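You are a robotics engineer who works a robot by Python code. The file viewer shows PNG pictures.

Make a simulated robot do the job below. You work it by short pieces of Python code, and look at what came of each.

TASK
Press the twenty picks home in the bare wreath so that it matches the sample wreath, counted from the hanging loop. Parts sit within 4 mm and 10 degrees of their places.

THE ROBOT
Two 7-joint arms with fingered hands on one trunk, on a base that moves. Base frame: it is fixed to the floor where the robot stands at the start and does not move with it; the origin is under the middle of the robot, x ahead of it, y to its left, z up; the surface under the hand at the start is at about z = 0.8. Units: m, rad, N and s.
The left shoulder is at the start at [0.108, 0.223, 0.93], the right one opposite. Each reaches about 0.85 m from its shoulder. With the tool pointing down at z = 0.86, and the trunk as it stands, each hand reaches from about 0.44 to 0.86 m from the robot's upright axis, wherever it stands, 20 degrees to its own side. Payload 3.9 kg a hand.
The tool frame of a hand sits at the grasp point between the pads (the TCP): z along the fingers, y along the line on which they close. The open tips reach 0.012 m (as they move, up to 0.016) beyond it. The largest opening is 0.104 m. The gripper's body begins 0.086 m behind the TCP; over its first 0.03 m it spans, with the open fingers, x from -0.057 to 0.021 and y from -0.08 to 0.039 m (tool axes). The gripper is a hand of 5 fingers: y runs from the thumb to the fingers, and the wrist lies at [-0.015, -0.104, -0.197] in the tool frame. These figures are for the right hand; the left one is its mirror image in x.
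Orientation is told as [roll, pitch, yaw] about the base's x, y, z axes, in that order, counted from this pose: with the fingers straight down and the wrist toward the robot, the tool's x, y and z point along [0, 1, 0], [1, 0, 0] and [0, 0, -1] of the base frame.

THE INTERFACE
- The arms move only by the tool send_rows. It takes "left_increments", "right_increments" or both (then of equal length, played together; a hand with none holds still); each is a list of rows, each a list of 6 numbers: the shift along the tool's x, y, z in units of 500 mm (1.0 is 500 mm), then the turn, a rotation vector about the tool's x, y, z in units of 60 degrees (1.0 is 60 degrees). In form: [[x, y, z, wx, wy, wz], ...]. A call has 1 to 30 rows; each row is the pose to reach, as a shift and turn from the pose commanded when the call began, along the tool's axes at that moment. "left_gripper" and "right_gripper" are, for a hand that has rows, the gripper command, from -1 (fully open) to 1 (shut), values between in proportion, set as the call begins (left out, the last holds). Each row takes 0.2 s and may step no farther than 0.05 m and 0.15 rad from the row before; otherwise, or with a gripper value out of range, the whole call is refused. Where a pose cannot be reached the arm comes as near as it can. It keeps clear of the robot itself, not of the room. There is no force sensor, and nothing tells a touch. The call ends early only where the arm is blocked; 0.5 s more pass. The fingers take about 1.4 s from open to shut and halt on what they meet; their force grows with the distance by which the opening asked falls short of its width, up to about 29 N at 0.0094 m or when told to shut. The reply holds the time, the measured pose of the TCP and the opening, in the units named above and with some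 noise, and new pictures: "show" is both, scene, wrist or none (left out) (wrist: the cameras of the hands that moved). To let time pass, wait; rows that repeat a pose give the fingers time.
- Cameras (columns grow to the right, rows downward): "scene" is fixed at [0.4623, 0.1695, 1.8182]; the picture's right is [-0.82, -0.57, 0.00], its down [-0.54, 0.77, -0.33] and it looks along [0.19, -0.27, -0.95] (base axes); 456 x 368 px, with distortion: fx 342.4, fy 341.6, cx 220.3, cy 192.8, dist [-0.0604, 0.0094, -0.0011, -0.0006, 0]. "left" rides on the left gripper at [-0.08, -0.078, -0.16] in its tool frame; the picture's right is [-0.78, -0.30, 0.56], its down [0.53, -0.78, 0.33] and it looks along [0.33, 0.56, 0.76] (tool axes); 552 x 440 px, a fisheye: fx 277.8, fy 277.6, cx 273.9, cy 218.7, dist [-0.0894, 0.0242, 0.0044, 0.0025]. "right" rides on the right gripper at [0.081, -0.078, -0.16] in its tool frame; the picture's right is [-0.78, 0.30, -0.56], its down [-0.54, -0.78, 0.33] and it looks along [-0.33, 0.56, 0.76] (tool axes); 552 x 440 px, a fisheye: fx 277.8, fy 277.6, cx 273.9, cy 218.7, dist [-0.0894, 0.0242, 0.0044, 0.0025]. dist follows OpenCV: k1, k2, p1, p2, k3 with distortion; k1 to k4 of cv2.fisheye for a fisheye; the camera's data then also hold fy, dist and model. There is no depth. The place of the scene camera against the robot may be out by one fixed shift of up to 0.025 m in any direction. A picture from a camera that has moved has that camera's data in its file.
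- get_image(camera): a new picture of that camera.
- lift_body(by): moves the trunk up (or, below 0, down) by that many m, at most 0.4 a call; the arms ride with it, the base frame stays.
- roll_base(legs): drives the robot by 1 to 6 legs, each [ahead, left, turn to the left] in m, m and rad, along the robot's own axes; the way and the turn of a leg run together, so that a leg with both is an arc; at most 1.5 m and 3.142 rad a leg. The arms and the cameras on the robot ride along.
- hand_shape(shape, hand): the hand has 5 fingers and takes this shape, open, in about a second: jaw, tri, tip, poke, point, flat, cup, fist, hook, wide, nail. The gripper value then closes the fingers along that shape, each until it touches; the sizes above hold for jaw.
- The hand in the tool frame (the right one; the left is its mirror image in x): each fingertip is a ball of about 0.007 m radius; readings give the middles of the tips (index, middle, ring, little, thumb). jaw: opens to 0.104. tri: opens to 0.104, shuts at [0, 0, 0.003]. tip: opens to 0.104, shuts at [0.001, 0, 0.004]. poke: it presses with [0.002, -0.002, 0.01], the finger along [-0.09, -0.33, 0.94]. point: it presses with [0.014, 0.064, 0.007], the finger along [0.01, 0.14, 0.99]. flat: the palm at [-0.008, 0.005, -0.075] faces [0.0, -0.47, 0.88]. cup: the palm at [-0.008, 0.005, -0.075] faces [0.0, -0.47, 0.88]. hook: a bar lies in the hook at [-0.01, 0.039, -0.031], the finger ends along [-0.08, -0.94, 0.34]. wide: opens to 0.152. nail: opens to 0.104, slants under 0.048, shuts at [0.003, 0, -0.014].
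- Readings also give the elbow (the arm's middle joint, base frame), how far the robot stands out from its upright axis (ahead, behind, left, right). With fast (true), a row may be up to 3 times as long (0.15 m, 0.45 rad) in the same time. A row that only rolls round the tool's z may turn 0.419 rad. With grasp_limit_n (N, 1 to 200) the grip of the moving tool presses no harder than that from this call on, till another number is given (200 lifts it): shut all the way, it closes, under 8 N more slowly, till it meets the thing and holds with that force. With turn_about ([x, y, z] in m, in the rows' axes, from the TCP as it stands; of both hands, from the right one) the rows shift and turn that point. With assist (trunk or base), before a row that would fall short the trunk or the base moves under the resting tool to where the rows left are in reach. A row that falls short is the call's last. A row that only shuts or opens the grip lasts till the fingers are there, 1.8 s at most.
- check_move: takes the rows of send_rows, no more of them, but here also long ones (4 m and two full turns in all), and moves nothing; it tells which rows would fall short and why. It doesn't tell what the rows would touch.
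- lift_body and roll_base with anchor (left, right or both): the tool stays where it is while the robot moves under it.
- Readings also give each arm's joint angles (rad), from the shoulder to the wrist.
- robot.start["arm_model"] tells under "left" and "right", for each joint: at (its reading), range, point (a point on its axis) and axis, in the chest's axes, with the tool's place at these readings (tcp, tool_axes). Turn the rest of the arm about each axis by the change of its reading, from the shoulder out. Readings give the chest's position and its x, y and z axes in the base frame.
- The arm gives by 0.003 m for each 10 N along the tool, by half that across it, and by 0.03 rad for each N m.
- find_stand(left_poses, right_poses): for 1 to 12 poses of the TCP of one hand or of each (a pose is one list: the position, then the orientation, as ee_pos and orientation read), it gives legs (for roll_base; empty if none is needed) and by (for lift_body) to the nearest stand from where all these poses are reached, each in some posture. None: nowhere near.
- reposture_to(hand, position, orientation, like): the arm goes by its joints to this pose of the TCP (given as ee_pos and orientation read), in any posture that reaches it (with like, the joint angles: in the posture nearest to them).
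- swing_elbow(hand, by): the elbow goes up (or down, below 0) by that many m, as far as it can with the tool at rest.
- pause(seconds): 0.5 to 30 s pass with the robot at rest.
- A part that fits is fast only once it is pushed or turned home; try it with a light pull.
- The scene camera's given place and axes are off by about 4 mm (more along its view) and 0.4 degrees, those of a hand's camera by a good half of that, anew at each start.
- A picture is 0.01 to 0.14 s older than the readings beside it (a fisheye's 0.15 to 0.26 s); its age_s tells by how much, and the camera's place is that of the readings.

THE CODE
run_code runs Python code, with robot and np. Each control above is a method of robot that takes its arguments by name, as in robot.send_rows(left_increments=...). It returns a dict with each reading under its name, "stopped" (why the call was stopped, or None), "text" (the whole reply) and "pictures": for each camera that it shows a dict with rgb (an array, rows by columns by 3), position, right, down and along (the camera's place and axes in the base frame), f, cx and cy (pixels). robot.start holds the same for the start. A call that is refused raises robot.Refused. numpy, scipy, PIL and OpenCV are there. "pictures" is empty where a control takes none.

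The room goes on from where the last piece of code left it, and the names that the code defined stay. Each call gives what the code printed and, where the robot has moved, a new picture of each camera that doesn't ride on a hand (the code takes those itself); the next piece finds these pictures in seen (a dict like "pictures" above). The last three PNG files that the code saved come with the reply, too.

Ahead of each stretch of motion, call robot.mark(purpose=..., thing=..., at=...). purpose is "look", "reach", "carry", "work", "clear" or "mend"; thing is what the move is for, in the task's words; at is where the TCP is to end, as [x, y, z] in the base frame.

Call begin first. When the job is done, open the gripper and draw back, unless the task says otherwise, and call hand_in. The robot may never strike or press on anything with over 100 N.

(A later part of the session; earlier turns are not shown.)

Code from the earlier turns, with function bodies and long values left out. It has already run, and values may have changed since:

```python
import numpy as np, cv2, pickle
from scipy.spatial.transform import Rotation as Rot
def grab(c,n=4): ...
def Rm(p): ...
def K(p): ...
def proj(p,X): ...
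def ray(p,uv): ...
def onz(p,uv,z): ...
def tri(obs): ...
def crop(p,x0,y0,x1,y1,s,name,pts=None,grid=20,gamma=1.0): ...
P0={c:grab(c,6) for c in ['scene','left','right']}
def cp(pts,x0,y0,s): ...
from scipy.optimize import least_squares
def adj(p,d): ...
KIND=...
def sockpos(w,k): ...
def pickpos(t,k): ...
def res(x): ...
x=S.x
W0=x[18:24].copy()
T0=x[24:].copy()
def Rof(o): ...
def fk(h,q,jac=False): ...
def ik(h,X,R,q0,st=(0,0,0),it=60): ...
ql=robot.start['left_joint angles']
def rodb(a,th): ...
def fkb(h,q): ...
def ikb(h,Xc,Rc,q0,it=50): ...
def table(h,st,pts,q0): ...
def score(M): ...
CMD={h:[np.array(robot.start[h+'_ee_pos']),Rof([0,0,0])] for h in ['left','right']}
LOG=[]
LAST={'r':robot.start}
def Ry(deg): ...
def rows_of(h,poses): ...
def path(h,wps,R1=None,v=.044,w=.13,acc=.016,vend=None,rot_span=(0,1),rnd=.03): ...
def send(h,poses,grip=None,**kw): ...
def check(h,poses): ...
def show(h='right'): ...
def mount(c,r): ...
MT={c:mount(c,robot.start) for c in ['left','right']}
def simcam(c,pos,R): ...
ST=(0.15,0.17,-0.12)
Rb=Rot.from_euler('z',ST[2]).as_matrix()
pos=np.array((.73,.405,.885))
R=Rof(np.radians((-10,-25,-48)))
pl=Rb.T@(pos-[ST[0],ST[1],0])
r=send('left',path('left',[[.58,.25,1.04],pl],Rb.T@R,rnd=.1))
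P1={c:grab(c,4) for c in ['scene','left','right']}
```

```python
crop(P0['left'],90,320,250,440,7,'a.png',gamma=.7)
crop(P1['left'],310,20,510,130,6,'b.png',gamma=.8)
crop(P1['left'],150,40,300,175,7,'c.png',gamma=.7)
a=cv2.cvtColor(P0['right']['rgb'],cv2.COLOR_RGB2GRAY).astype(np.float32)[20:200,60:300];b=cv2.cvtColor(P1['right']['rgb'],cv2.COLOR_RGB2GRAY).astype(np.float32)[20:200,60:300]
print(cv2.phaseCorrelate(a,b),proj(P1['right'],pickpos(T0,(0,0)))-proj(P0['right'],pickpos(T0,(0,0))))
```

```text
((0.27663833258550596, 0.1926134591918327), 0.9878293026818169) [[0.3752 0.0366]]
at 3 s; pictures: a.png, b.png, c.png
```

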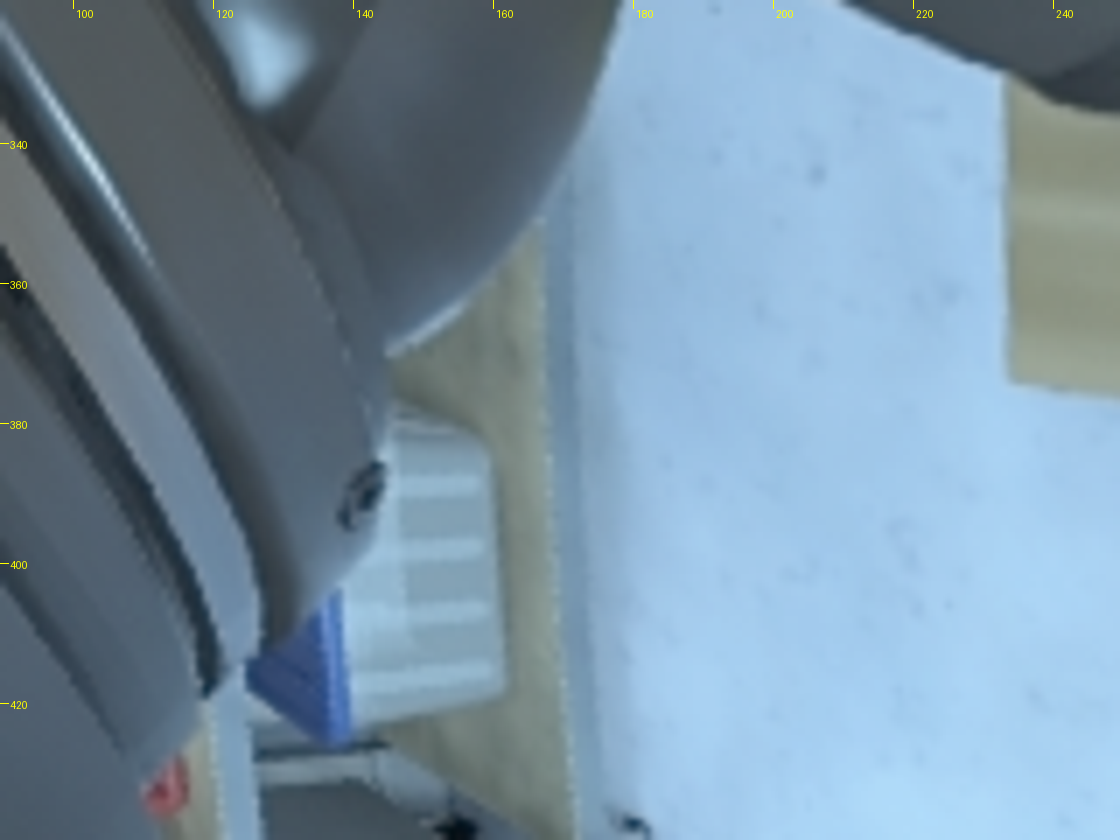

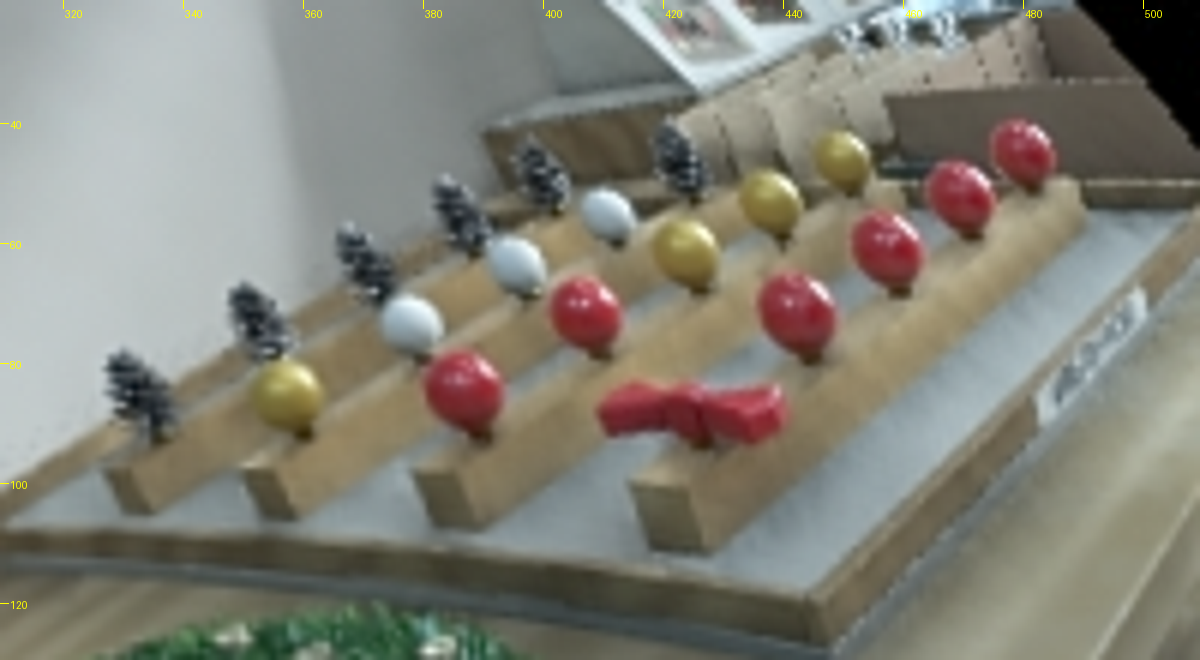

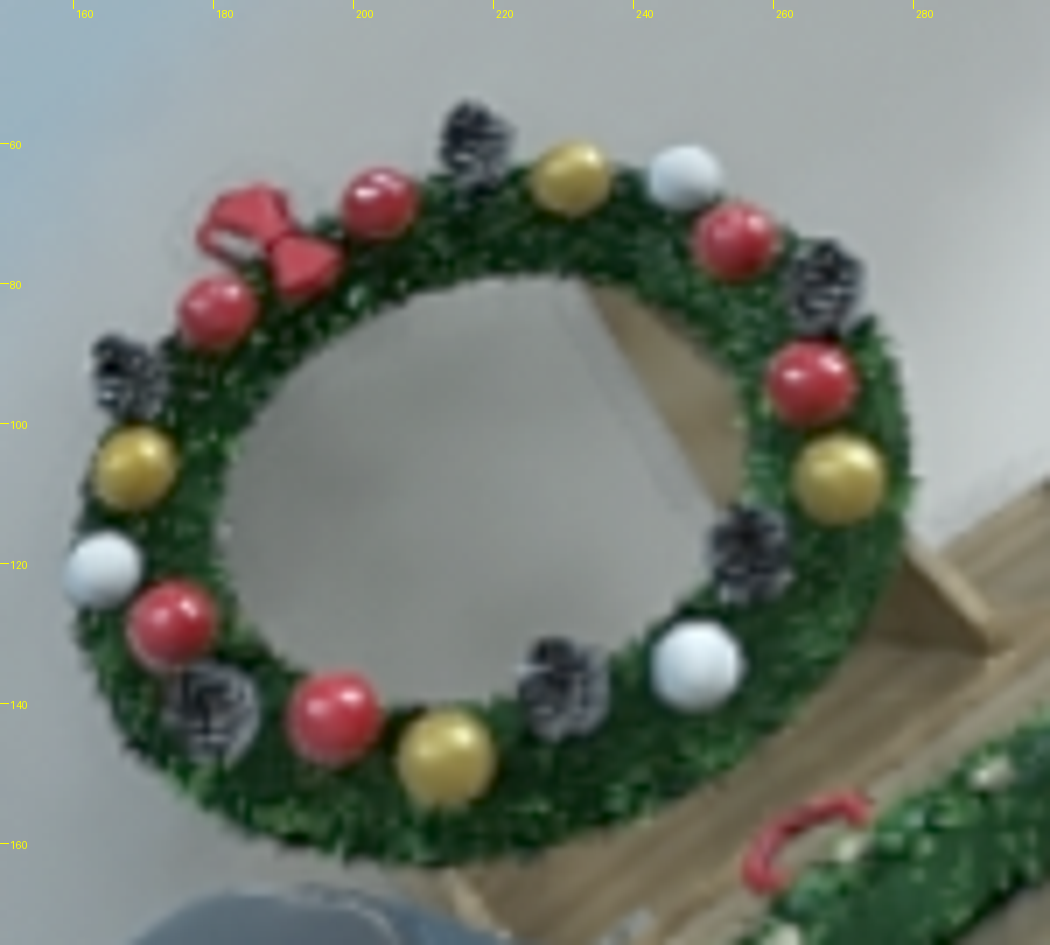

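```python
robot.mark(purpose='reach',thing='picks in the tray and the bare wreath',at=[0.475,-0.20,1.07])
r=robot.roll_base(legs=[[0.14,0.178,-0.124]]);print(r['stopped'],r['robot x, y, heading'],r['right_ee_pos'],r['right_orientation'],r['left_ee_pos'],r['left_orientation'])
rroll=r
r=robot.hand_shape(shape='tri',hand='right');print(r['text']);LAST['r']=r
P2={c:grab(c,4) for c in ['scene','left','right']}
for c in P2: print(c,P2[c]['position'],P2[c]['along'])
crop(P2['left'],0,0,552,440,2,'a.png',grid=50)
crop(P2['right'],0,0,552,440,2,'b.png',grid=50)
```

```text
None [0.1513, 0.1708, -0.123] [0.4748, -0.2017, 1.0711] [-0.001, 0.004, -0.121] [0.7305, 0.4023, 0.8864] [-0.175, -0.434, -0.844]
time_s: 6.4
left_ee_pos: [0.7299, 0.4015, 0.8856]
left_orientation: [-0.173, -0.434, -0.844]
left_grip_width: 0.1037
left_shape: jaw
left_fingertips: [[-0.0066, 0.0582, 0.0025], [0.011, 0.0599, 0.0043], [0.0273, 0.0602, 0.0001], [0.0427, 0.0576, -0.018], [0.0002, -0.0589, 0.002]]
left_joint angles: [1.248, 1.337, -0.482, 1.817, 2.03, -1.035, -0.339]
left_elbow: [0.4005, 0.6818, 0.887]
right_ee_pos: [0.4731, -0.2014, 1.0702]
right_orientation: [-0.001, 0.003, -0.121]
right_grip_width: 0.1017
right_shape: tri
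right_fingertips: [[0.0084, 0.0576, 0.0029], [-0.0093, 0.059, 0.003], [-0.0253, -0.0073, -0.0521], [-0.0358, -0.0087, -0.0574], [-0.0002, -0.058, 0.0015]]
right_joint angles: [0.764, 2.164, 0.476, 1.929, 2.175, -1.531, 0.56]
right_elbow: [0.1406, -0.3226, 1.1098]
trunk travel left (down, up): [-0.074, 0.318]
robot x, y, heading: [0.1514, 0.1709, -0.123]
stands out: [0.623, 0.453, 0.609, 0.569]
chest position: [0.2196, 0.1593, 0.941]
chest axes: [[0.93, -0.1144, -0.3494], [0.1219, 0.9925, -0.0003], [0.3468, -0.0423, 0.937]]
scene [0.4623 0.1695 1.8182] [ 0.1874 -0.2667 -0.9454]
left [0.5957 0.4734 1.0086] [ 0.7091 -0.4989 -0.4982]
right [ 0.4067 -0.112   1.2283] [ 0.509  -0.3992 -0.7626]
at 6 s; pictures: scene, a.png, b.png
```

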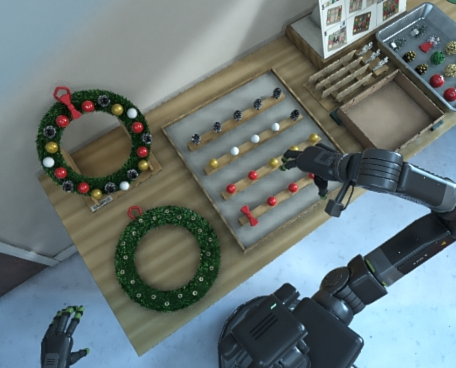

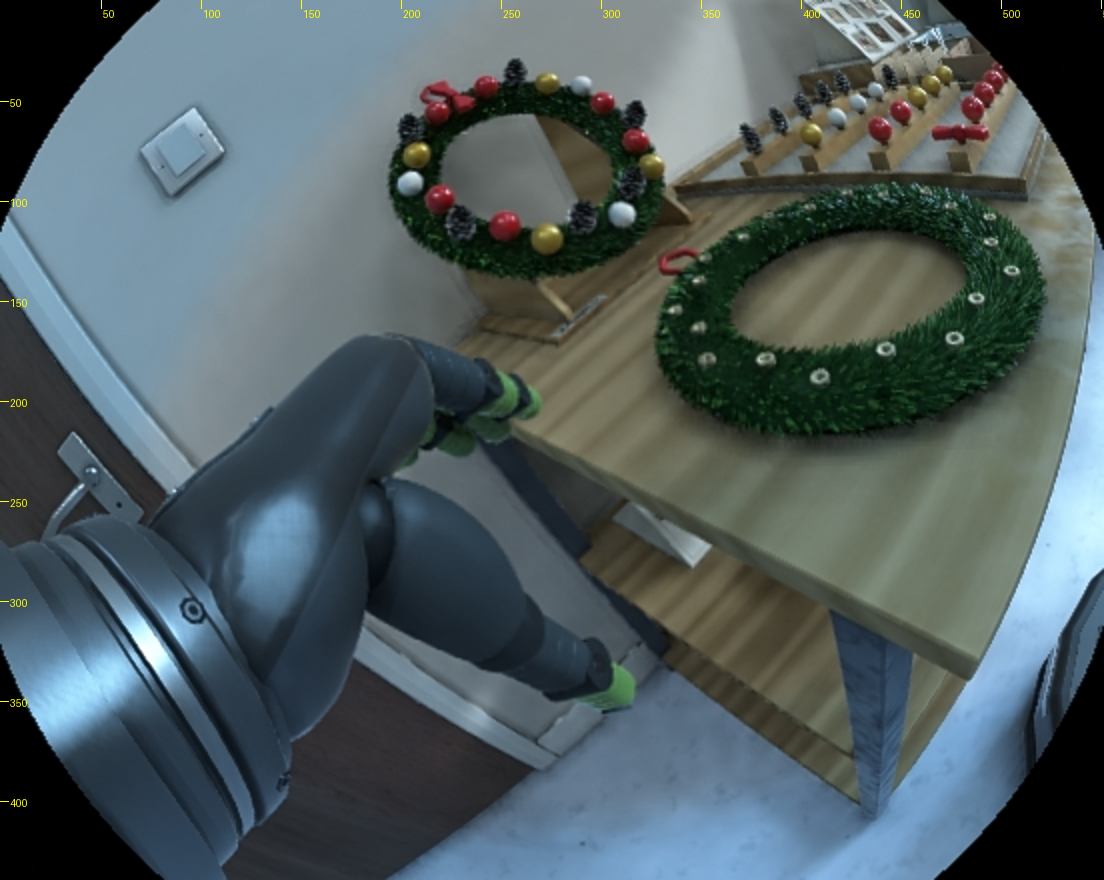

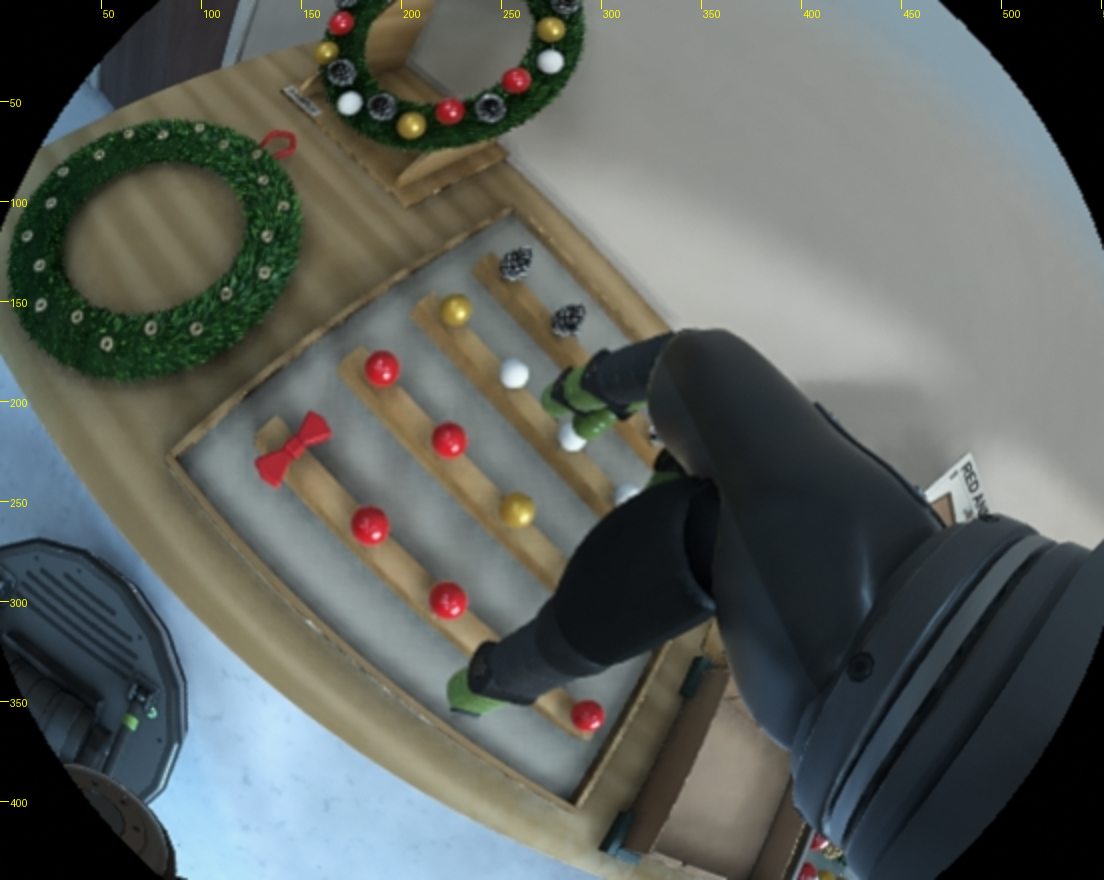

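```python
from scipy.ndimage import map_coordinates, gaussian_filter, gaussian_filter1d
def samp(img,uv):
    return np.stack([map_coordinates(img[...,c].astype(float),[uv[:,1],uv[:,0]],order=1,mode='nearest') for c in range(3)],-1)
def basis(d):
    a=np.cross(d,[0,0,1.]);a/=np.linalg.norm(a);return a,np.cross(d,a)
def ballscore(c,kind):
    r,g,b=c[...,0],c[...,1],c[...,2]
    if kind=='R': return r-g
    if kind=='G': return (r+g)/2-b+ .8*(r-g)
    return b
RAD={'R':.0135,'G':.013,'W':.012}
def fitball(p,X,kind,rad=None,win=.35,it=3,fixr=False,ret=False):
    rad=rad or RAD[kind];d=np.array(X)-p['position'];dist=np.linalg.norm(d);d=d/dist;al=np.arcsin(rad/dist);al0=al
    ph=np.linspace(0,2*np.pi,90,endpoint=False)
    for i in range(it):
        a,b=basis(d);w=max(al*win*(.55**i),2.2/p['f']);t=al+np.linspace(-w,w,41)
        e=np.cos(ph)[:,None]*a+np.sin(ph)[:,None]*b
        D=np.cos(t)[None,:,None]*d+np.sin(t)[None,:,None]*e[:,None]
        uv=proj(p,p['position']+D.reshape(-1,3));c=samp(p['rgb'],uv).reshape(90,41,3)
        s=ballscore(c,kind);g=-gaussian_filter1d(s,max(.5/p['f']/(t[1]-t[0]),.8),axis=1,order=1,mode='nearest')/((t[1]-t[0])*p['f'])
        j=g.argmax(1);gm=g.max(1);ok=(j>1)&(j<39)&(gm>max(6,.3*np.percentile(gm,80)))
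        if ok.sum()<20:return None
        E=D[np.arange(90),j][ok]
        def f(x):
            dd=d+x[0]*a+x[1]*b;dd/=np.linalg.norm(dd);return (np.arccos(np.clip(E@dd,-1,1))-(al0 if fixr else x[2]))*p['f']
        o=least_squares(f,[0,0,al],loss='cauchy',f_scale=.6 if i==0 else .25,x_scale=1e-3);d=d+o.x[0]*a+o.x[1]*b;d/=np.linalg.norm(d)
        if not fixr: al=o.x[2]
    n=int((abs(o.fun)<.5).sum())
    return dict(uv=proj(p,p['position']+d)[0],d=d,al=al,n=n,E=proj(p,p['position']+E[abs(o.fun)<.5]))
def rect(p,X,half=.012,res=.00025):
    g=np.arange(-half,half+1e-9,res);xx,yy=np.meshgrid(g,g)
    uv=proj(p,np.c_[X[0]+xx.ravel(),X[1]+yy.ravel(),np.full(xx.size,X[2])]);return samp(p['rgb'],uv).reshape(len(g),len(g),3),xx,yy,uv
def fitsock(p,X,search=.004,ro=.0052,ri=.0024):
    c,xx,yy,uv=rect(p,X,.0085+search)
    if uv.min()<2 or uv[:,0].max()>p['rgb'].shape[1]-3 or uv[:,1].max()>p['rgb'].shape[0]-3:return None
    s=(c[...,0]+c[...,2]-.6*c[...,1]).astype(np.float32);g=np.arange(-.0085,.0085+1e-9,.00025);r=np.hypot(*np.meshgrid(g,g))
    px=np.linalg.norm(X-p['position'])/p['f']
    T=gaussian_filter(((r<ro)*1.-.7*(r<ri)),.7*px/.00025).astype(np.float32)
    m=cv2.matchTemplate(s,T,cv2.TM_CCOEFF_NORMED);j,i=np.unravel_index(m.argmax(),m.shape)
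    if min(i,j)==0 or max(i,j)==len(m)-1:return None
    di=.5*(m[j,i-1]-m[j,i+1])/(m[j,i-1]-2*m[j,i]+m[j,i+1]);dj=.5*(m[j-1,i]-m[j+1,i])/(m[j-1,i]-2*m[j,i]+m[j+1,i])
    Y=X+np.array([i+di-(len(m)-1)/2,j+dj-(len(m)-1)/2,0])*.00025
    return dict(uv=proj(p,Y)[0],X=Y,q=float(m.max()))
MD={'left':x[:6].copy(),'right':x[6:12].copy(),'scene':x[12:18].copy()}
def detect(p,socks=range(20),picks=None,W=None,T=None,qmin=.75,search=.005):
    W=W0 if W is None else W;T=T0 if T is None else T;o={}
    for k in socks:
        X=sockpos(W,k);d=X-p['position']
        if d@p['along']<.3*np.linalg.norm(d) or -d[2]/np.linalg.norm(d)<.36:continue
        s=fitsock(p,X,search)
        if s and s['q']>qmin:o[('s',k)]=s
    for k in (KIND if picks is None else picks):
        if KIND[k] not in 'RGW':continue
        X=pickpos(T,k);d=X-p['position'];u=proj(p,X)[0]
        if d@p['along']<.3*np.linalg.norm(d) or u.min()<8 or u[0]>p['rgb'].shape[1]-8 or u[1]>p['rgb'].shape[0]-8:continue
        s=fitball(p,X,KIND[k])
        if s and s['n']>=60 and abs(np.sin(s['al'])*np.linalg.norm(d)/RAD[KIND[k]]-1)<.15:o[('p',k)]=s;s['r']=np.sin(s['al'])*np.linalg.norm(d)
    return o
VIEWS=[]
for nm,PP,cs in [('0',P0,['left','right']),('1',P1,['left','scene']),('2',P2,['left','right'])]:
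    for c in cs:
        q=adj(PP[c],MD[c]);o=detect(q);VIEWS.append((c,PP[c],o))
        print(nm,c,len(o),[(k[1],(v['uv']-proj(q,sockpos(W0,k[1]) if k[0]=='s' else pickpos(T0,k[1]))[0]).round(1).tolist(),round(v.get('q',v.get('r',0)*1000),2)) for k,v in o.items()])
```

```text
0 left 21 [(0, [0.2, -0.2], 0.89), (1, [0.1, 0.4], 0.88), (2, [0.1, 0.3], 0.86), (3, [-0.0, -0.1], 0.94), (4, [0.3, 0.4], 0.89), (5, [0.2, 0.0], 0.91), (6, [0.1, 0.1], 0.9), (7, [0.2, 0.3], 0.88), (8, [0.2, 0.0], 0.92), (9, [0.2, 0.3], 0.94), (10, [0.1, 0.1], 0.95), (16, [-0.2, 0.2], 0.88), (17, [0.2, 0.0], 0.86), (18, [-0.2, 0.2], 0.87), (19, [0.1, -0.1], 0.87), ((0, 1), [-0.0, 0.1], np.float64(14.15)), ((1, 0), [-0.1, 0.1], np.float64(13.93)), ((1, 1), [0.0, 0.1], np.float64(14.0)), ((2, 0), [-0.1, -0.1], np.float64(14.13)), ((2, 1), [0.1, 0.1], np.float64(12.92)), ((2, 2), [0.2, 0.1], np.float64(12.91))]
0 right 32 [(0, [0.3, 0.1], 0.84), (1, [0.2, 0.1], 0.85), (2, [0.1, -0.1], 0.9), (3, [0.0, -0.3], 0.94), (4, [0.1, -0.1], 0.92), (5, [0.3, -0.2], 0.92), (6, [-0.1, 0.1], 0.9), (7, [-0.0, 0.1], 0.87), (8, [-0.0, 0.5], 0.87), (9, [0.3, -0.1], 0.87), (10, [0.0, 0.1], 0.92), (11, [0.3, 0.1], 0.88), (12, [0.2, 0.1], 0.93), (13, [0.1, 0.3], 0.85), (14, [0.1, -0.2], 0.85), (15, [0.2, -0.1], 0.91), (16, [0.2, 0.2], 0.8), (17, [0.3, 0.2], 0.81), (18, [0.1, 0.0], 0.77), (19, [0.4, 0.3], 0.85), ((0, 1), [0.1, 0.2], np.float64(13.57)), ((0, 2), [0.2, 0.4], np.float64(13.48)), ((0, 3), [-0.0, 0.1], np.float64(13.82)), ((0, 4), [-0.1, 0.2], np.float64(13.87)), ((1, 0), [0.0, 0.3], np.float64(13.42)), ((1, 1), [-0.0, 0.3], np.float64(13.31)), ((1, 2), [0.1, -0.0], np.float64(13.63)), ((1, 3), [0.1, 0.0], np.float64(13.74)), ((1, 4), [-0.0, 0.1], np.float64(13.91)), ((2, 0), [0.1, 0.1], np.float64(13.33)), ((2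, 1), [0.4, 0.5], np.float64(12.12)), ((2, 2), [0.1, 0.2], np.float64(12.44))]
1 left 22 [(5, [0.0, 0.6], 0.8), (6, [0.3, 0.2], 0.84), (7, [0.6, 1.0], 0.75), (8, [0.2, 0.5], 0.87), (9, [0.2, 0.9], 0.9), (10, [-0.3, 1.4], 0.84), (11, [-0.1, 1.4], 0.86), (12, [-0.2, 1.4], 0.89), (13, [-0.8, 1.4], 0.84), (14, [-0.5, 1.4], 0.84), (15, [-0.3, 1.1], 0.82), ((0, 1), [0.6, 0.9], np.float64(13.66)), ((0, 2), [0.7, 0.7], np.float64(13.65)), ((0, 3), [0.6, 0.5], np.float64(13.57)), ((0, 4), [0.7, 0.3], np.float64(13.46)), ((1, 0), [0.3, 0.9], np.float64(13.66)), ((1, 1), [0.4, 0.8], np.float64(13.69)), ((1, 2), [0.0, 0.4], np.float64(14.04)), ((1, 3), [0.1, 0.4], np.float64(13.16)), ((1, 4), [0.3, 0.4], np.float64(13.08)), ((2, 0), [0.3, 0.4], np.float64(13.69)), ((2, 1), [0.3, 0.4], np.float64(12.61))]
1 scene 33 [(0, [0.2, -0.1], 0.94), (1, [-0.1, 0.1], 0.96), (2, [0.0, 0.1], 0.94), (3, [0.1, 0.1], 0.92), (4, [-0.0, 0.0], 0.9), (5, [0.4, 0.1], 0.94), (6, [0.1, 0.1], 0.95), (7, [0.3, 0.1], 0.88), (8, [-0.1, -0.0], 0.96), (9, [-0.0, 0.2], 0.96), (10, [-0.3, 0.1], 0.9), (11, [0.2, -0.0], 0.93), (12, [0.2, 0.1], 0.92), (13, [0.4, 0.1], 0.88), (14, [0.3, -0.0], 0.92), (15, [-0.1, -0.1], 0.97), (16, [0.1, 0.1], 0.92), (17, [0.4, 0.1], 0.92), (18, [0.1, 0.1], 0.89), (19, [-0.2, 0.1], 0.92), ((0, 1), [0.1, 0.2], np.float64(13.72)), ((0, 2), [0.1, 0.2], np.float64(13.64)), ((0, 3), [0.2, 0.2], np.float64(13.76)), ((0, 4), [0.2, 0.2], np.float64(13.74)), ((1, 0), [0.1, 0.1], np.float64(13.42)), ((1, 1), [0.2, 0.1], np.float64(13.35)), ((1, 2), [0.1, 0.1], np.float64(13.62)), ((1, 3), [-0.0, -0.0], np.float64(13.12)), ((1, 4), [0.4, 0.1], np.float64(14.02)), ((2, 0), [0.3, -0.3], np.float64(13.15)), ((2, 1), [0.3, 0.0], np.float64(12.44)), ((2, 2), [0.1, 0.1], np.float64(12.64)), ((2, 3), [0.4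, 0.0], np.float64(12.3))]
2 left 9 [((0, 1), [-0.4, 2.1], np.float64(13.38)), ((1, 0), [-0.5, 1.9], np.float64(13.32)), ((1, 1), [-0.3, 1.6], np.float64(13.29)), ((1, 2), [-0.5, 1.3], np.float64(12.89)), ((1, 3), [-0.2, 1.3], np.float64(13.11)), ((1, 4), [-0.1, 1.2], np.float64(13.0)), ((2, 1), [-0.6, 0.7], np.float64(11.64)), ((2, 2), [-0.3, 0.5], np.float64(11.28)), ((2, 3), [-0.4, 0.9], np.float64(12.69))]
2 right 29 [(0, [0.2, 0.4], 0.85), (1, [0.2, -0.0], 0.94), (2, [0.1, -0.0], 0.9), (3, [0.1, 0.3], 0.88), (4, [-0.1, 0.4], 0.9), (5, [0.3, -0.2], 0.88), (6, [0.0, -0.0], 0.93), (7, [0.1, -0.0], 0.9), (8, [0.4, -0.1], 0.92), (9, [0.2, -0.1], 0.95), (10, [0.5, -0.1], 0.93), (11, [0.3, -0.1], 0.93), (12, [0.8, 0.1], 0.94), (13, [0.6, 0.2], 0.94), (14, [0.6, 0.2], 0.93), (15, [0.6, 0.3], 0.86), (16, [0.7, 0.6], 0.83), (17, [0.3, 0.5], 0.88), (18, [0.3, 0.3], 0.86), (19, [0.5, 0.5], 0.86), ((0, 1), [-0.4, -0.3], np.float64(13.89)), ((0, 2), [-0.5, -0.2], np.float64(13.83)), ((0, 4), [-0.4, 0.3], np.float64(13.91)), ((1, 0), [-0.2, 0.2], np.float64(13.55)), ((1, 1), [-0.4, 0.2], np.float64(13.64)), ((1, 2), [-0.3, -0.1], np.float64(13.9)), ((2, 0), [0.0, 0.1], np.float64(13.5)), ((2, 1), [-0.1, 0.2], np.float64(12.67)), ((2, 2), [-0.2, 0.1], np.float64(12.82))]
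at 6 s; pictures: none, as the robot has not moved
```

```python
RAD.update({'R':.0138,'G':.0138,'W':.0126})
def LM(key,w,t): return sockpos(w,key[1]) if key[0]=='s' else pickpos(t,key[1])
CI=['left','right','scene']
def BA(views,sp=.0007,sr=.001,verbose=True,tilt=True):
    n=len(views);obs=[(list(o.keys()),np.array([v['uv'] for v in o.values()]),np.array([.25 if k[0]=='s' else .2 for k in o])) for c,p,o in views]
    def res(x):
        w=x[18:24];t=x[24:34];r=[];L={}
        for i,(c,p,o) in enumerate(views):
            j=CI.index(c);e=x[34+6*i:40+6*i];q=adj(p,x[6*j:6*j+6]+e);ks,uv,sg=obs[i]
            for k in ks:
                if k not in L:L[k]=LM(k,w,t)
            r.append(((proj(q,[L[k] for k in ks])-uv)/sg[:,None]).ravel())
        e=x[34:].reshape(-1,6)
        r+=[x[:3]/.0025,x[3:6]/.004,x[6:9]/.0025,x[9:12]/.004,x[12:15]/.015,x[15:18]/.007,(e[:,:3]/sp).ravel(),(e[:,3:]/sr).ravel(),(t[8:10]-T0[8:10]-(t[5]-T0[5]))/.001]
        return np.concatenate(r)
    x0=np.r_[MD['left'],MD['right'],MD['scene'],W0,T0,np.zeros(6*n)]
    S=least_squares(res,x0,x_scale=1e-3,loss='soft_l1',f_scale=2.5);x=S.x
    sd=np.sqrt(np.diag(np.linalg.inv(S.jac.T@S.jac)))
    if verbose:
        print('mount mm/mrad',x[:18].reshape(3,6).round(4)*1000,'\nsd',sd[:18].reshape(3,6).round(4)*1000,'\nW',x[18:24],sd[18:24],'\nT',x[24:34],'rms',np.sqrt(np.mean(S.fun**2)));print((x[34:].reshape(-1,6)*1000).round(1))
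    return x
def accept(x):
    global W0,T0
    for j,c in enumerate(CI):MD[c]=x[6*j:6*j+6].copy()
    W0=x[18:24].copy();T0=x[24:34].copy()
x=BA(VIEWS);accept(x)
q=adj(P2['left'],MD['left']+x[34+24:40+24]);o=detect(q,qmin=.7);print({k:v.get('q') for k,v in o.items()});VIEWS[4]=('left',P2['left'],o)
x=BA(VIEWS);accept(x)
q=adj(P2['left'],MD['left']+x[34+24:40+24])
crop(q,320,80,530,220,6,'a.png',pts=proj(q,[sockpos(W0,k) for k in range(20)]))
```

```text
mount mm/mrad [[ -0.4   1.9   1.4  -3.4   0.8   3.6]
 [  3.9   0.7  -0.2  -0.5  -0.4  -0.3]
 [  4.6 -19.1  -2.2  -0.3   2.2   2. ]] 
sd [[1.7 1.4 1.6 1.6 1.5 1.4]
 [1.6 1.9 1.7 1.6 1.5 1.6]
 [3.5 4.  3.1 3.7 3.2 2.2]] 
W [ 0.6817  0.1179  0.8309 -0.2875  0.1346  0.1206] [0.0012 0.0012 0.0017 0.002  0.0004 0.0003] 
T [ 0.5499 -0.1158 -0.3849  0.0997  0.0798  0.8518  0.8519  0.8504  0.855   0.8456] rms 0.6266997906789481
[[-0.3 -0.1  0.   0.3 -0.2  0.4]
 [-0.2  0.1  0.1 -1.   0.5  0.1]
 [ 0.1  0.6  0.7 -0.5 -0.8  0.4]
 [ 0.  -0.  -0.  -0.   0.   0. ]
 [ 0.2 -0.3 -0.7 -0.   1.1 -0.6]
 [ 0.5 -0.  -0.2  0.9 -0.5 -0.1]]
{('s', 0): 0.7034536004066467, ('s', 7): 0.7909330129623413, ('s', 8): 0.8969317674636841, ('s', 9): 0.8903268575668335, ('s', 10): 0.8980474472045898, ('s', 11): 0.9295269250869751, ('s', 12): 0.9097701907157898, ('s', 13): 0.8765639662742615, ('s', 14): 0.9119082689285278, ('s', 15): 0.8717933297157288, ('s', 16): 0.829828679561615, ('s', 17): 0.8559401035308838, ('s', 18): 0.8499959707260132, ('s', 19): 0.8401346802711487, ('p', (0, 1)): None, ('p', (1, 0)): None, ('p', (1, 1)): None, ('p', (1, 2)): None, ('p', (1, 3)): None, ('p', (1, 4)): None, ('p', (2, 1)): None, ('p', (2, 2)): None, ('p', (2, 3)): None}
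mount mm/mrad [[ -0.2   1.4   0.9  -3.6   0.2   4. ]
 [  4.4   1.   -0.3  -0.5  -0.1  -0.1]
 [  5.  -20.1  -3.5  -0.7   1.8   2.5]] 
sd [[1.7 1.4 1.5 1.4 1.4 1.3]
 [1.6 1.9 1.7 1.6 1.4 1.6]
 [3.5 4.  3.  3.7 3.1 2.1]] 
W [ 0.6821  0.1176  0.8306 -0.2876  0.1349  0.1209] [0.0012 0.0011 0.0017 0.0019 0.0004 0.0003] 
T [ 0.55   -0.1164 -0.3852  0.0998  0.0799  0.8518  0.8518  0.8504  0.8549  0.8455] rms 0.637418834236938
[[-0.2 -0.2  0.1  0.5  0.   0.4]
 [-0.2  0.2  0.1 -1.   0.5  0. ]
 [-0.2  1.3  0.9 -0.2 -0.5  0. ]
 [ 0.  -0.  -0.  -0.   0.   0. ]
 [ 0.4 -0.8 -0.9 -0.5  0.5 -0.2]
 [ 0.5 -0.1 -0.1  1.  -0.5 -0.1]]
at 6 s; pictures: a.png
```

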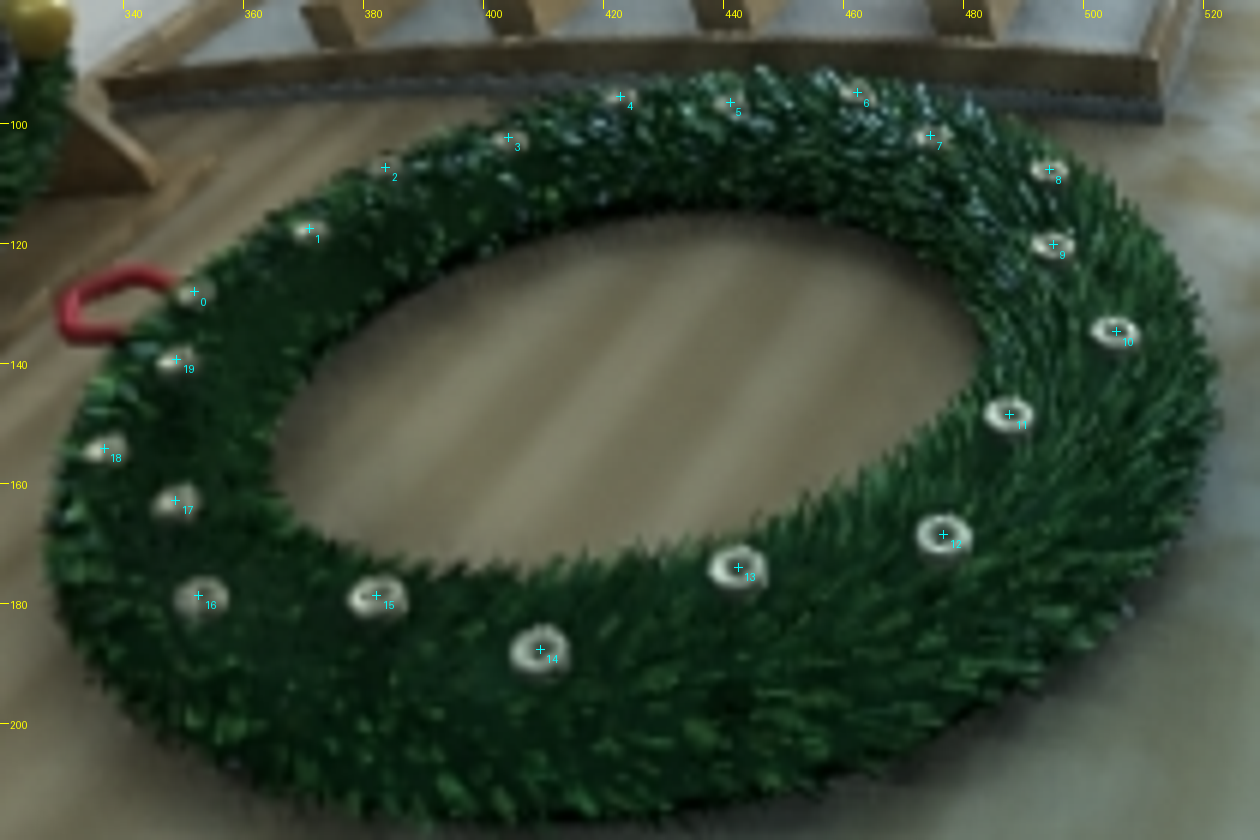

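```python
CMD['right']=[np.array([0.4740,-0.2017,1.0706]),Rof([0,0,-0.124])]
def G(w): return float(np.clip(1-2*w/.102,-1,1))
X=pickpos(T0,(2,0));tgt=X+[0,0,.033]
ps=path('right',[tgt+[-.01,0,.05],tgt],Ry(10),rnd=.04);print(len(ps),check('right',ps))
robot.mark(purpose='reach',thing='gold ball pick',at=(X+[0,0,.003]).tolist())
r=send('right',ps,G(.046));show();print(r['right_fingertips'],r['chest position'])
p=grab('right',4);q=adj(p,MD['right']);o=detect(q);print({k:(v['uv']-proj(q,LM(k,W0,T0))[0]).round(1).tolist() for k,v in o.items()})
crop(p,0,0,552,440,2,'a.png',grid=50)
def tips(r): return np.array(r['right_ee_pos'])+np.array(r['right_fingertips'])@Rof(r['right_orientation']).T
crop(p,190,190,350,350,6,'b.png',pts=proj(q,list(tips(r)[[0,1,4]])+[X]),gamma=.7)
```

```text
10 every row is in reach
right fingertips at the last pose, as now bent (base frame): [[0.789, -0.172, 0.882], [0.793, -0.189, 0.881], [0.731, -0.217, 0.937], [0.731, -0.228, 0.942], [0.675, -0.201, 0.883]]
t 9.6 pos [0.7348, -0.1901, 0.8846] ori [-0.002, 0.001, 0.179] w 0.0463 cmd [ 0.735  -0.1914  0.8848] q [-0.218, 2.339, 0.606, 1.642, 2.047, -0.791, 0.234]
[[0.0094, 0.0308, 0.0045], [-0.0081, 0.0301, 0.0048], [-0.0252, -0.0069, -0.0552], [-0.0361, -0.0082, -0.0614], [0.0005, -0.0316, 0.0033]] [0.2213, 0.1591, 0.9421]
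{('s', 0): [-0.6, -1.8], ('s', 1): [-0.7, -2.0], ('s', 2): [-0.8, -2.2], ('s', 3): [-0.9, -2.4], ('s', 4): [-1.3, -2.3], ('s', 18): [-0.3, -1.7], ('s', 19): [-0.3, -1.9], ('p', (1, 0)): [-2.1, -2.2], ('p', (1, 1)): [-1.7, -1.1], ('p', (2, 0)): [-1.3, -2.5], ('p', (2, 1)): [-1.0, -1.4], ('p', (2, 2)): [-0.7, -0.7]}
at 10 s; pictures: scene, a.png, b.png
```

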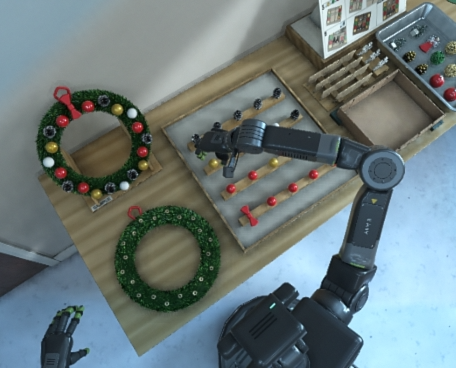

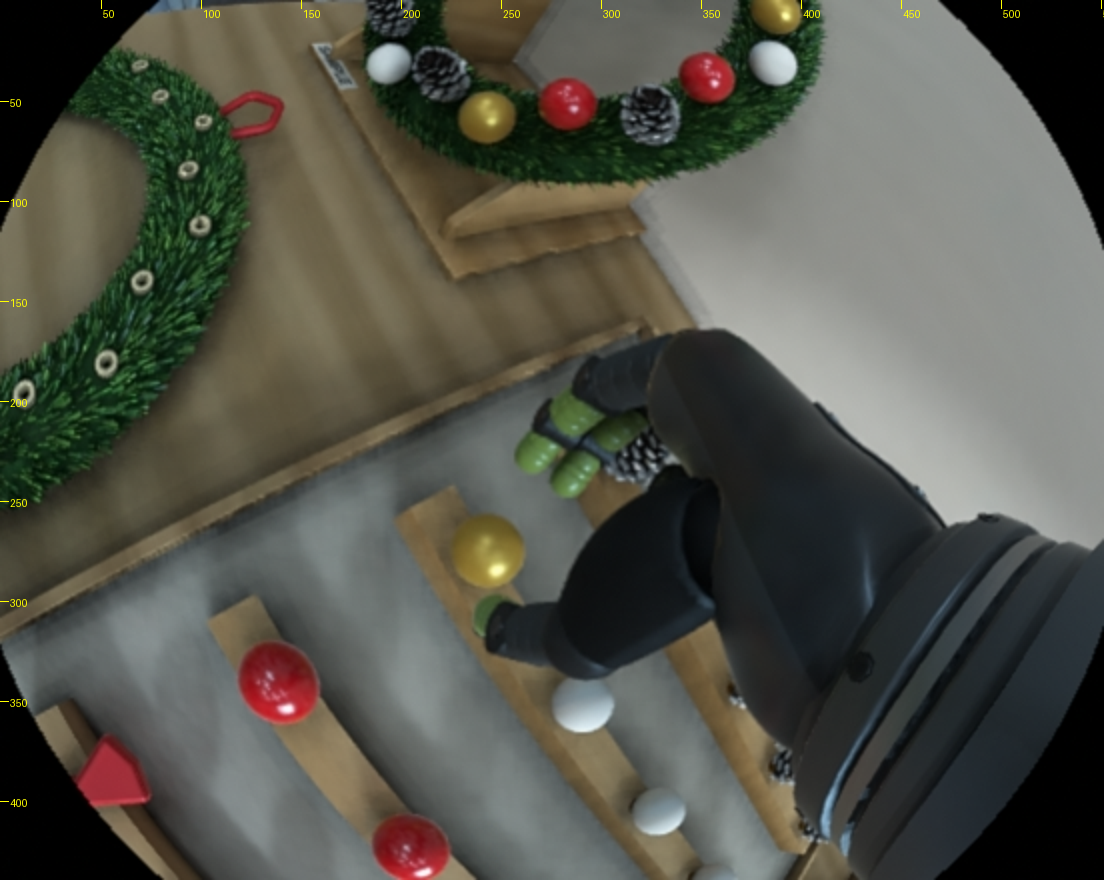

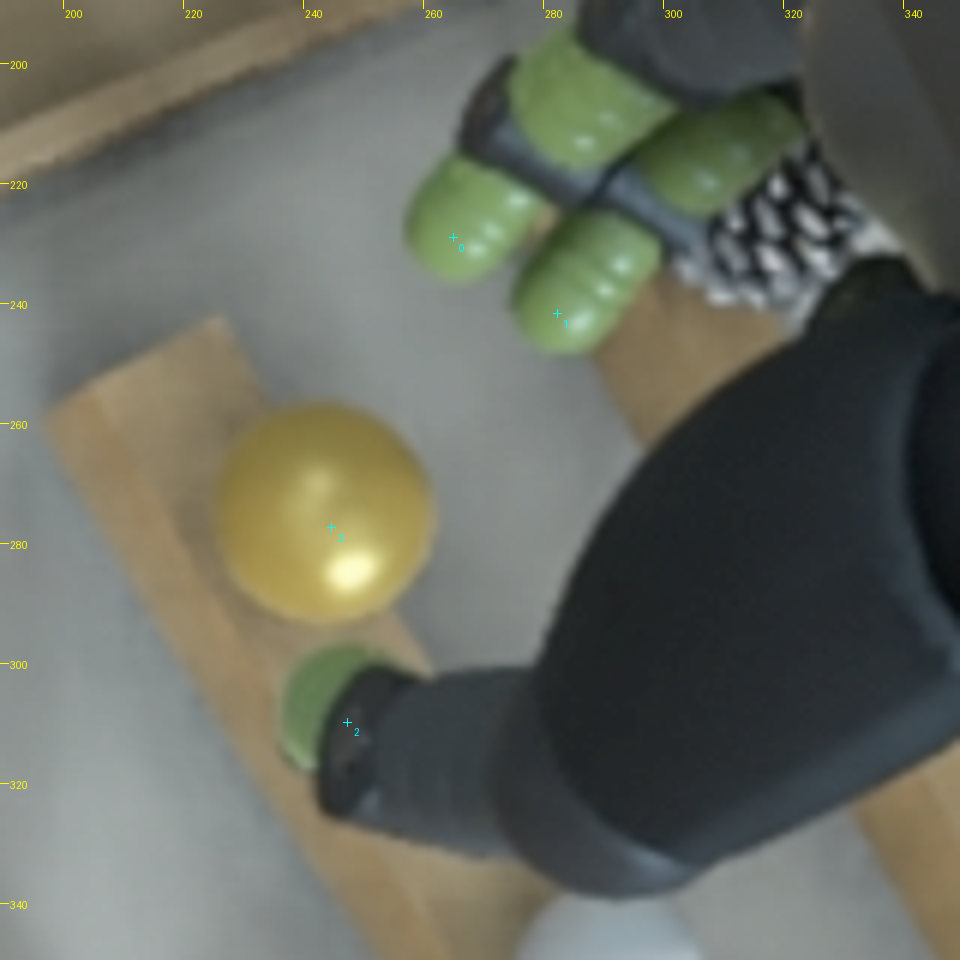

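```python
_bs=ballscore
def ballscore(c,kind):
    r,g,b=c[...,0],c[...,1],c[...,2]
    if kind=='R': return r-g
    if kind=='G': return (r+g)/2-b+ .8*(r-g)
    if kind=='F': return 1.5*(g-b)+(g-r)
    return b
def toolcam(p,r):
    Rt=Rof(r['right_orientation']);return Rt.T@(p['position']-r['right_ee_pos']),Rt.T@Rm(p)
MS=[toolcam(p,r)]
for pp,pos,ori in [(P0['right'],robot.start['right_ee_pos'],robot.start['right_orientation']),(P1['right'],[0.3668,-0.3274,1.0712],[0,.003,0]),(P2['right'],[0.4731,-0.2014,1.0702],[-0.001,0.003,-0.121])]:
    MS.append(toolcam(pp,{'right_ee_pos':np.array(pos),'right_orientation':ori}))
for m in MS:print(m[0],Rot.from_matrix(MS[0][1].T@m[1]).as_rotvec(),m[1][:,2])
TC=dict(p);TC['position']=np.array([.081,-.078,-.16]);Rn=Rot.from_matrix([m[1] for m in MS]).mean().as_matrix();TC['right'],TC['down'],TC['along']=Rn.T
print(Rn.T)
TIPOBS=[]
for pp,ft in [(p,r['right_fingertips']),(P2['right'],[[0.0084,0.0576,0.0029],[-0.0093,0.059,0.003],0,0,[-0.0002,-0.058,0.0015]])]:
  tc=dict(TC);tc['rgb']=pp['rgb'];q=adj(tc,MD['right']);E=[]
  for i in (0,1,4):
    s=fitball(q,ft[i],'F',rad=.007,win=.45)
    if s:print(i,s['uv'],s['uv']-proj(q,ft[i])[0],s['n'],np.sin(s['al'])*np.linalg.norm(ft[i]-q['position']));E+=list(s['E'][::2])+[s['uv']]
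  if pp is p: crop(tc,220,200,320,330,8,'a.png',pts=E)
  else: crop(tc,210,170,330,370,6,'b.png',pts=E)
VIEWS.append(('right',p,o));x=BA(VIEWS)
```

```text
[ 0.0817 -0.0769 -0.1581] [0. 0. 0.] [-0.3334  0.5551  0.7621]
[ 0.0814 -0.0769 -0.158 ] [ 0.0026  0.0008 -0.0016] [-0.3327  0.5573  0.7608]
[ 0.0803 -0.0779 -0.1593] [ 0.0015  0.0009 -0.0018] [-0.3333  0.5566  0.761 ]
[ 0.0806 -0.0772 -0.1579] [0.0004 0.0012 0.0013] [-0.3341  0.5558  0.7613]
[[-0.7763  0.2962 -0.5564]
 [-0.535  -0.7765  0.333 ]
 [-0.3334  0.5562  0.7613]]
0 [266.8349 226.4776] [ 3.5998 -2.1316] 62 0.007215758131949997
1 [283.8098 239.9052] [ 3.3048 -1.2657] 60 0.006604135114506437
4 [249.6528 309.3834] [4.0333 0.8773] 33 0.008951175785410818
0 [279.4092 198.6978] [ 3.6022 -3.5278] 48 0.007322892734158973
1 [294.0305 212.2513] [ 1.3385 -0.568 ] 53 0.005950847264563957
4 [236.2515 345.1914] [1.6129 1.3064] 30 0.008340733383115154
mount mm/mrad [[  0.2   1.3   0.2  -4.4  -0.5   3.5]
 [  5.    1.9  -0.2  -0.2  -0.4  -1.2]
 [  5.5 -20.3  -4.2  -1.    1.6   1.3]] 
sd [[1.6 1.3 1.4 1.3 1.3 1.2]
 [1.4 1.7 1.5 1.4 1.3 1.4]
 [3.4 4.  2.6 3.7 3.1 2. ]] 
W [ 0.6816  0.1177  0.8307 -0.2865  0.1349  0.1209] [0.0011 0.0011 0.0017 0.0018 0.0003 0.0003] 
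T [ 0.5498 -0.1166 -0.384   0.0999  0.0799  0.8519  0.8519  0.8503  0.855   0.8456] rms 0.6378689492047155
[[-0.4 -0.1  0.2  0.4 -0.   0.4]
 [-0.2 -0.2 -0.2 -0.6  0.3  0.2]
 [-0.1  1.1  0.8 -0.2 -0.5  0. ]
 [ 0.  -0.  -0.  -0.   0.   0. ]
 [ 0.5 -0.8 -1.1 -0.5  0.5 -0.2]
 [ 0.4 -0.6 -0.5  1.4 -0.8  0.2]
 [ 0.2  1.   0.6 -0.7  0.4 -0.5]]
at 10 s; pictures: a.png, b.png
```

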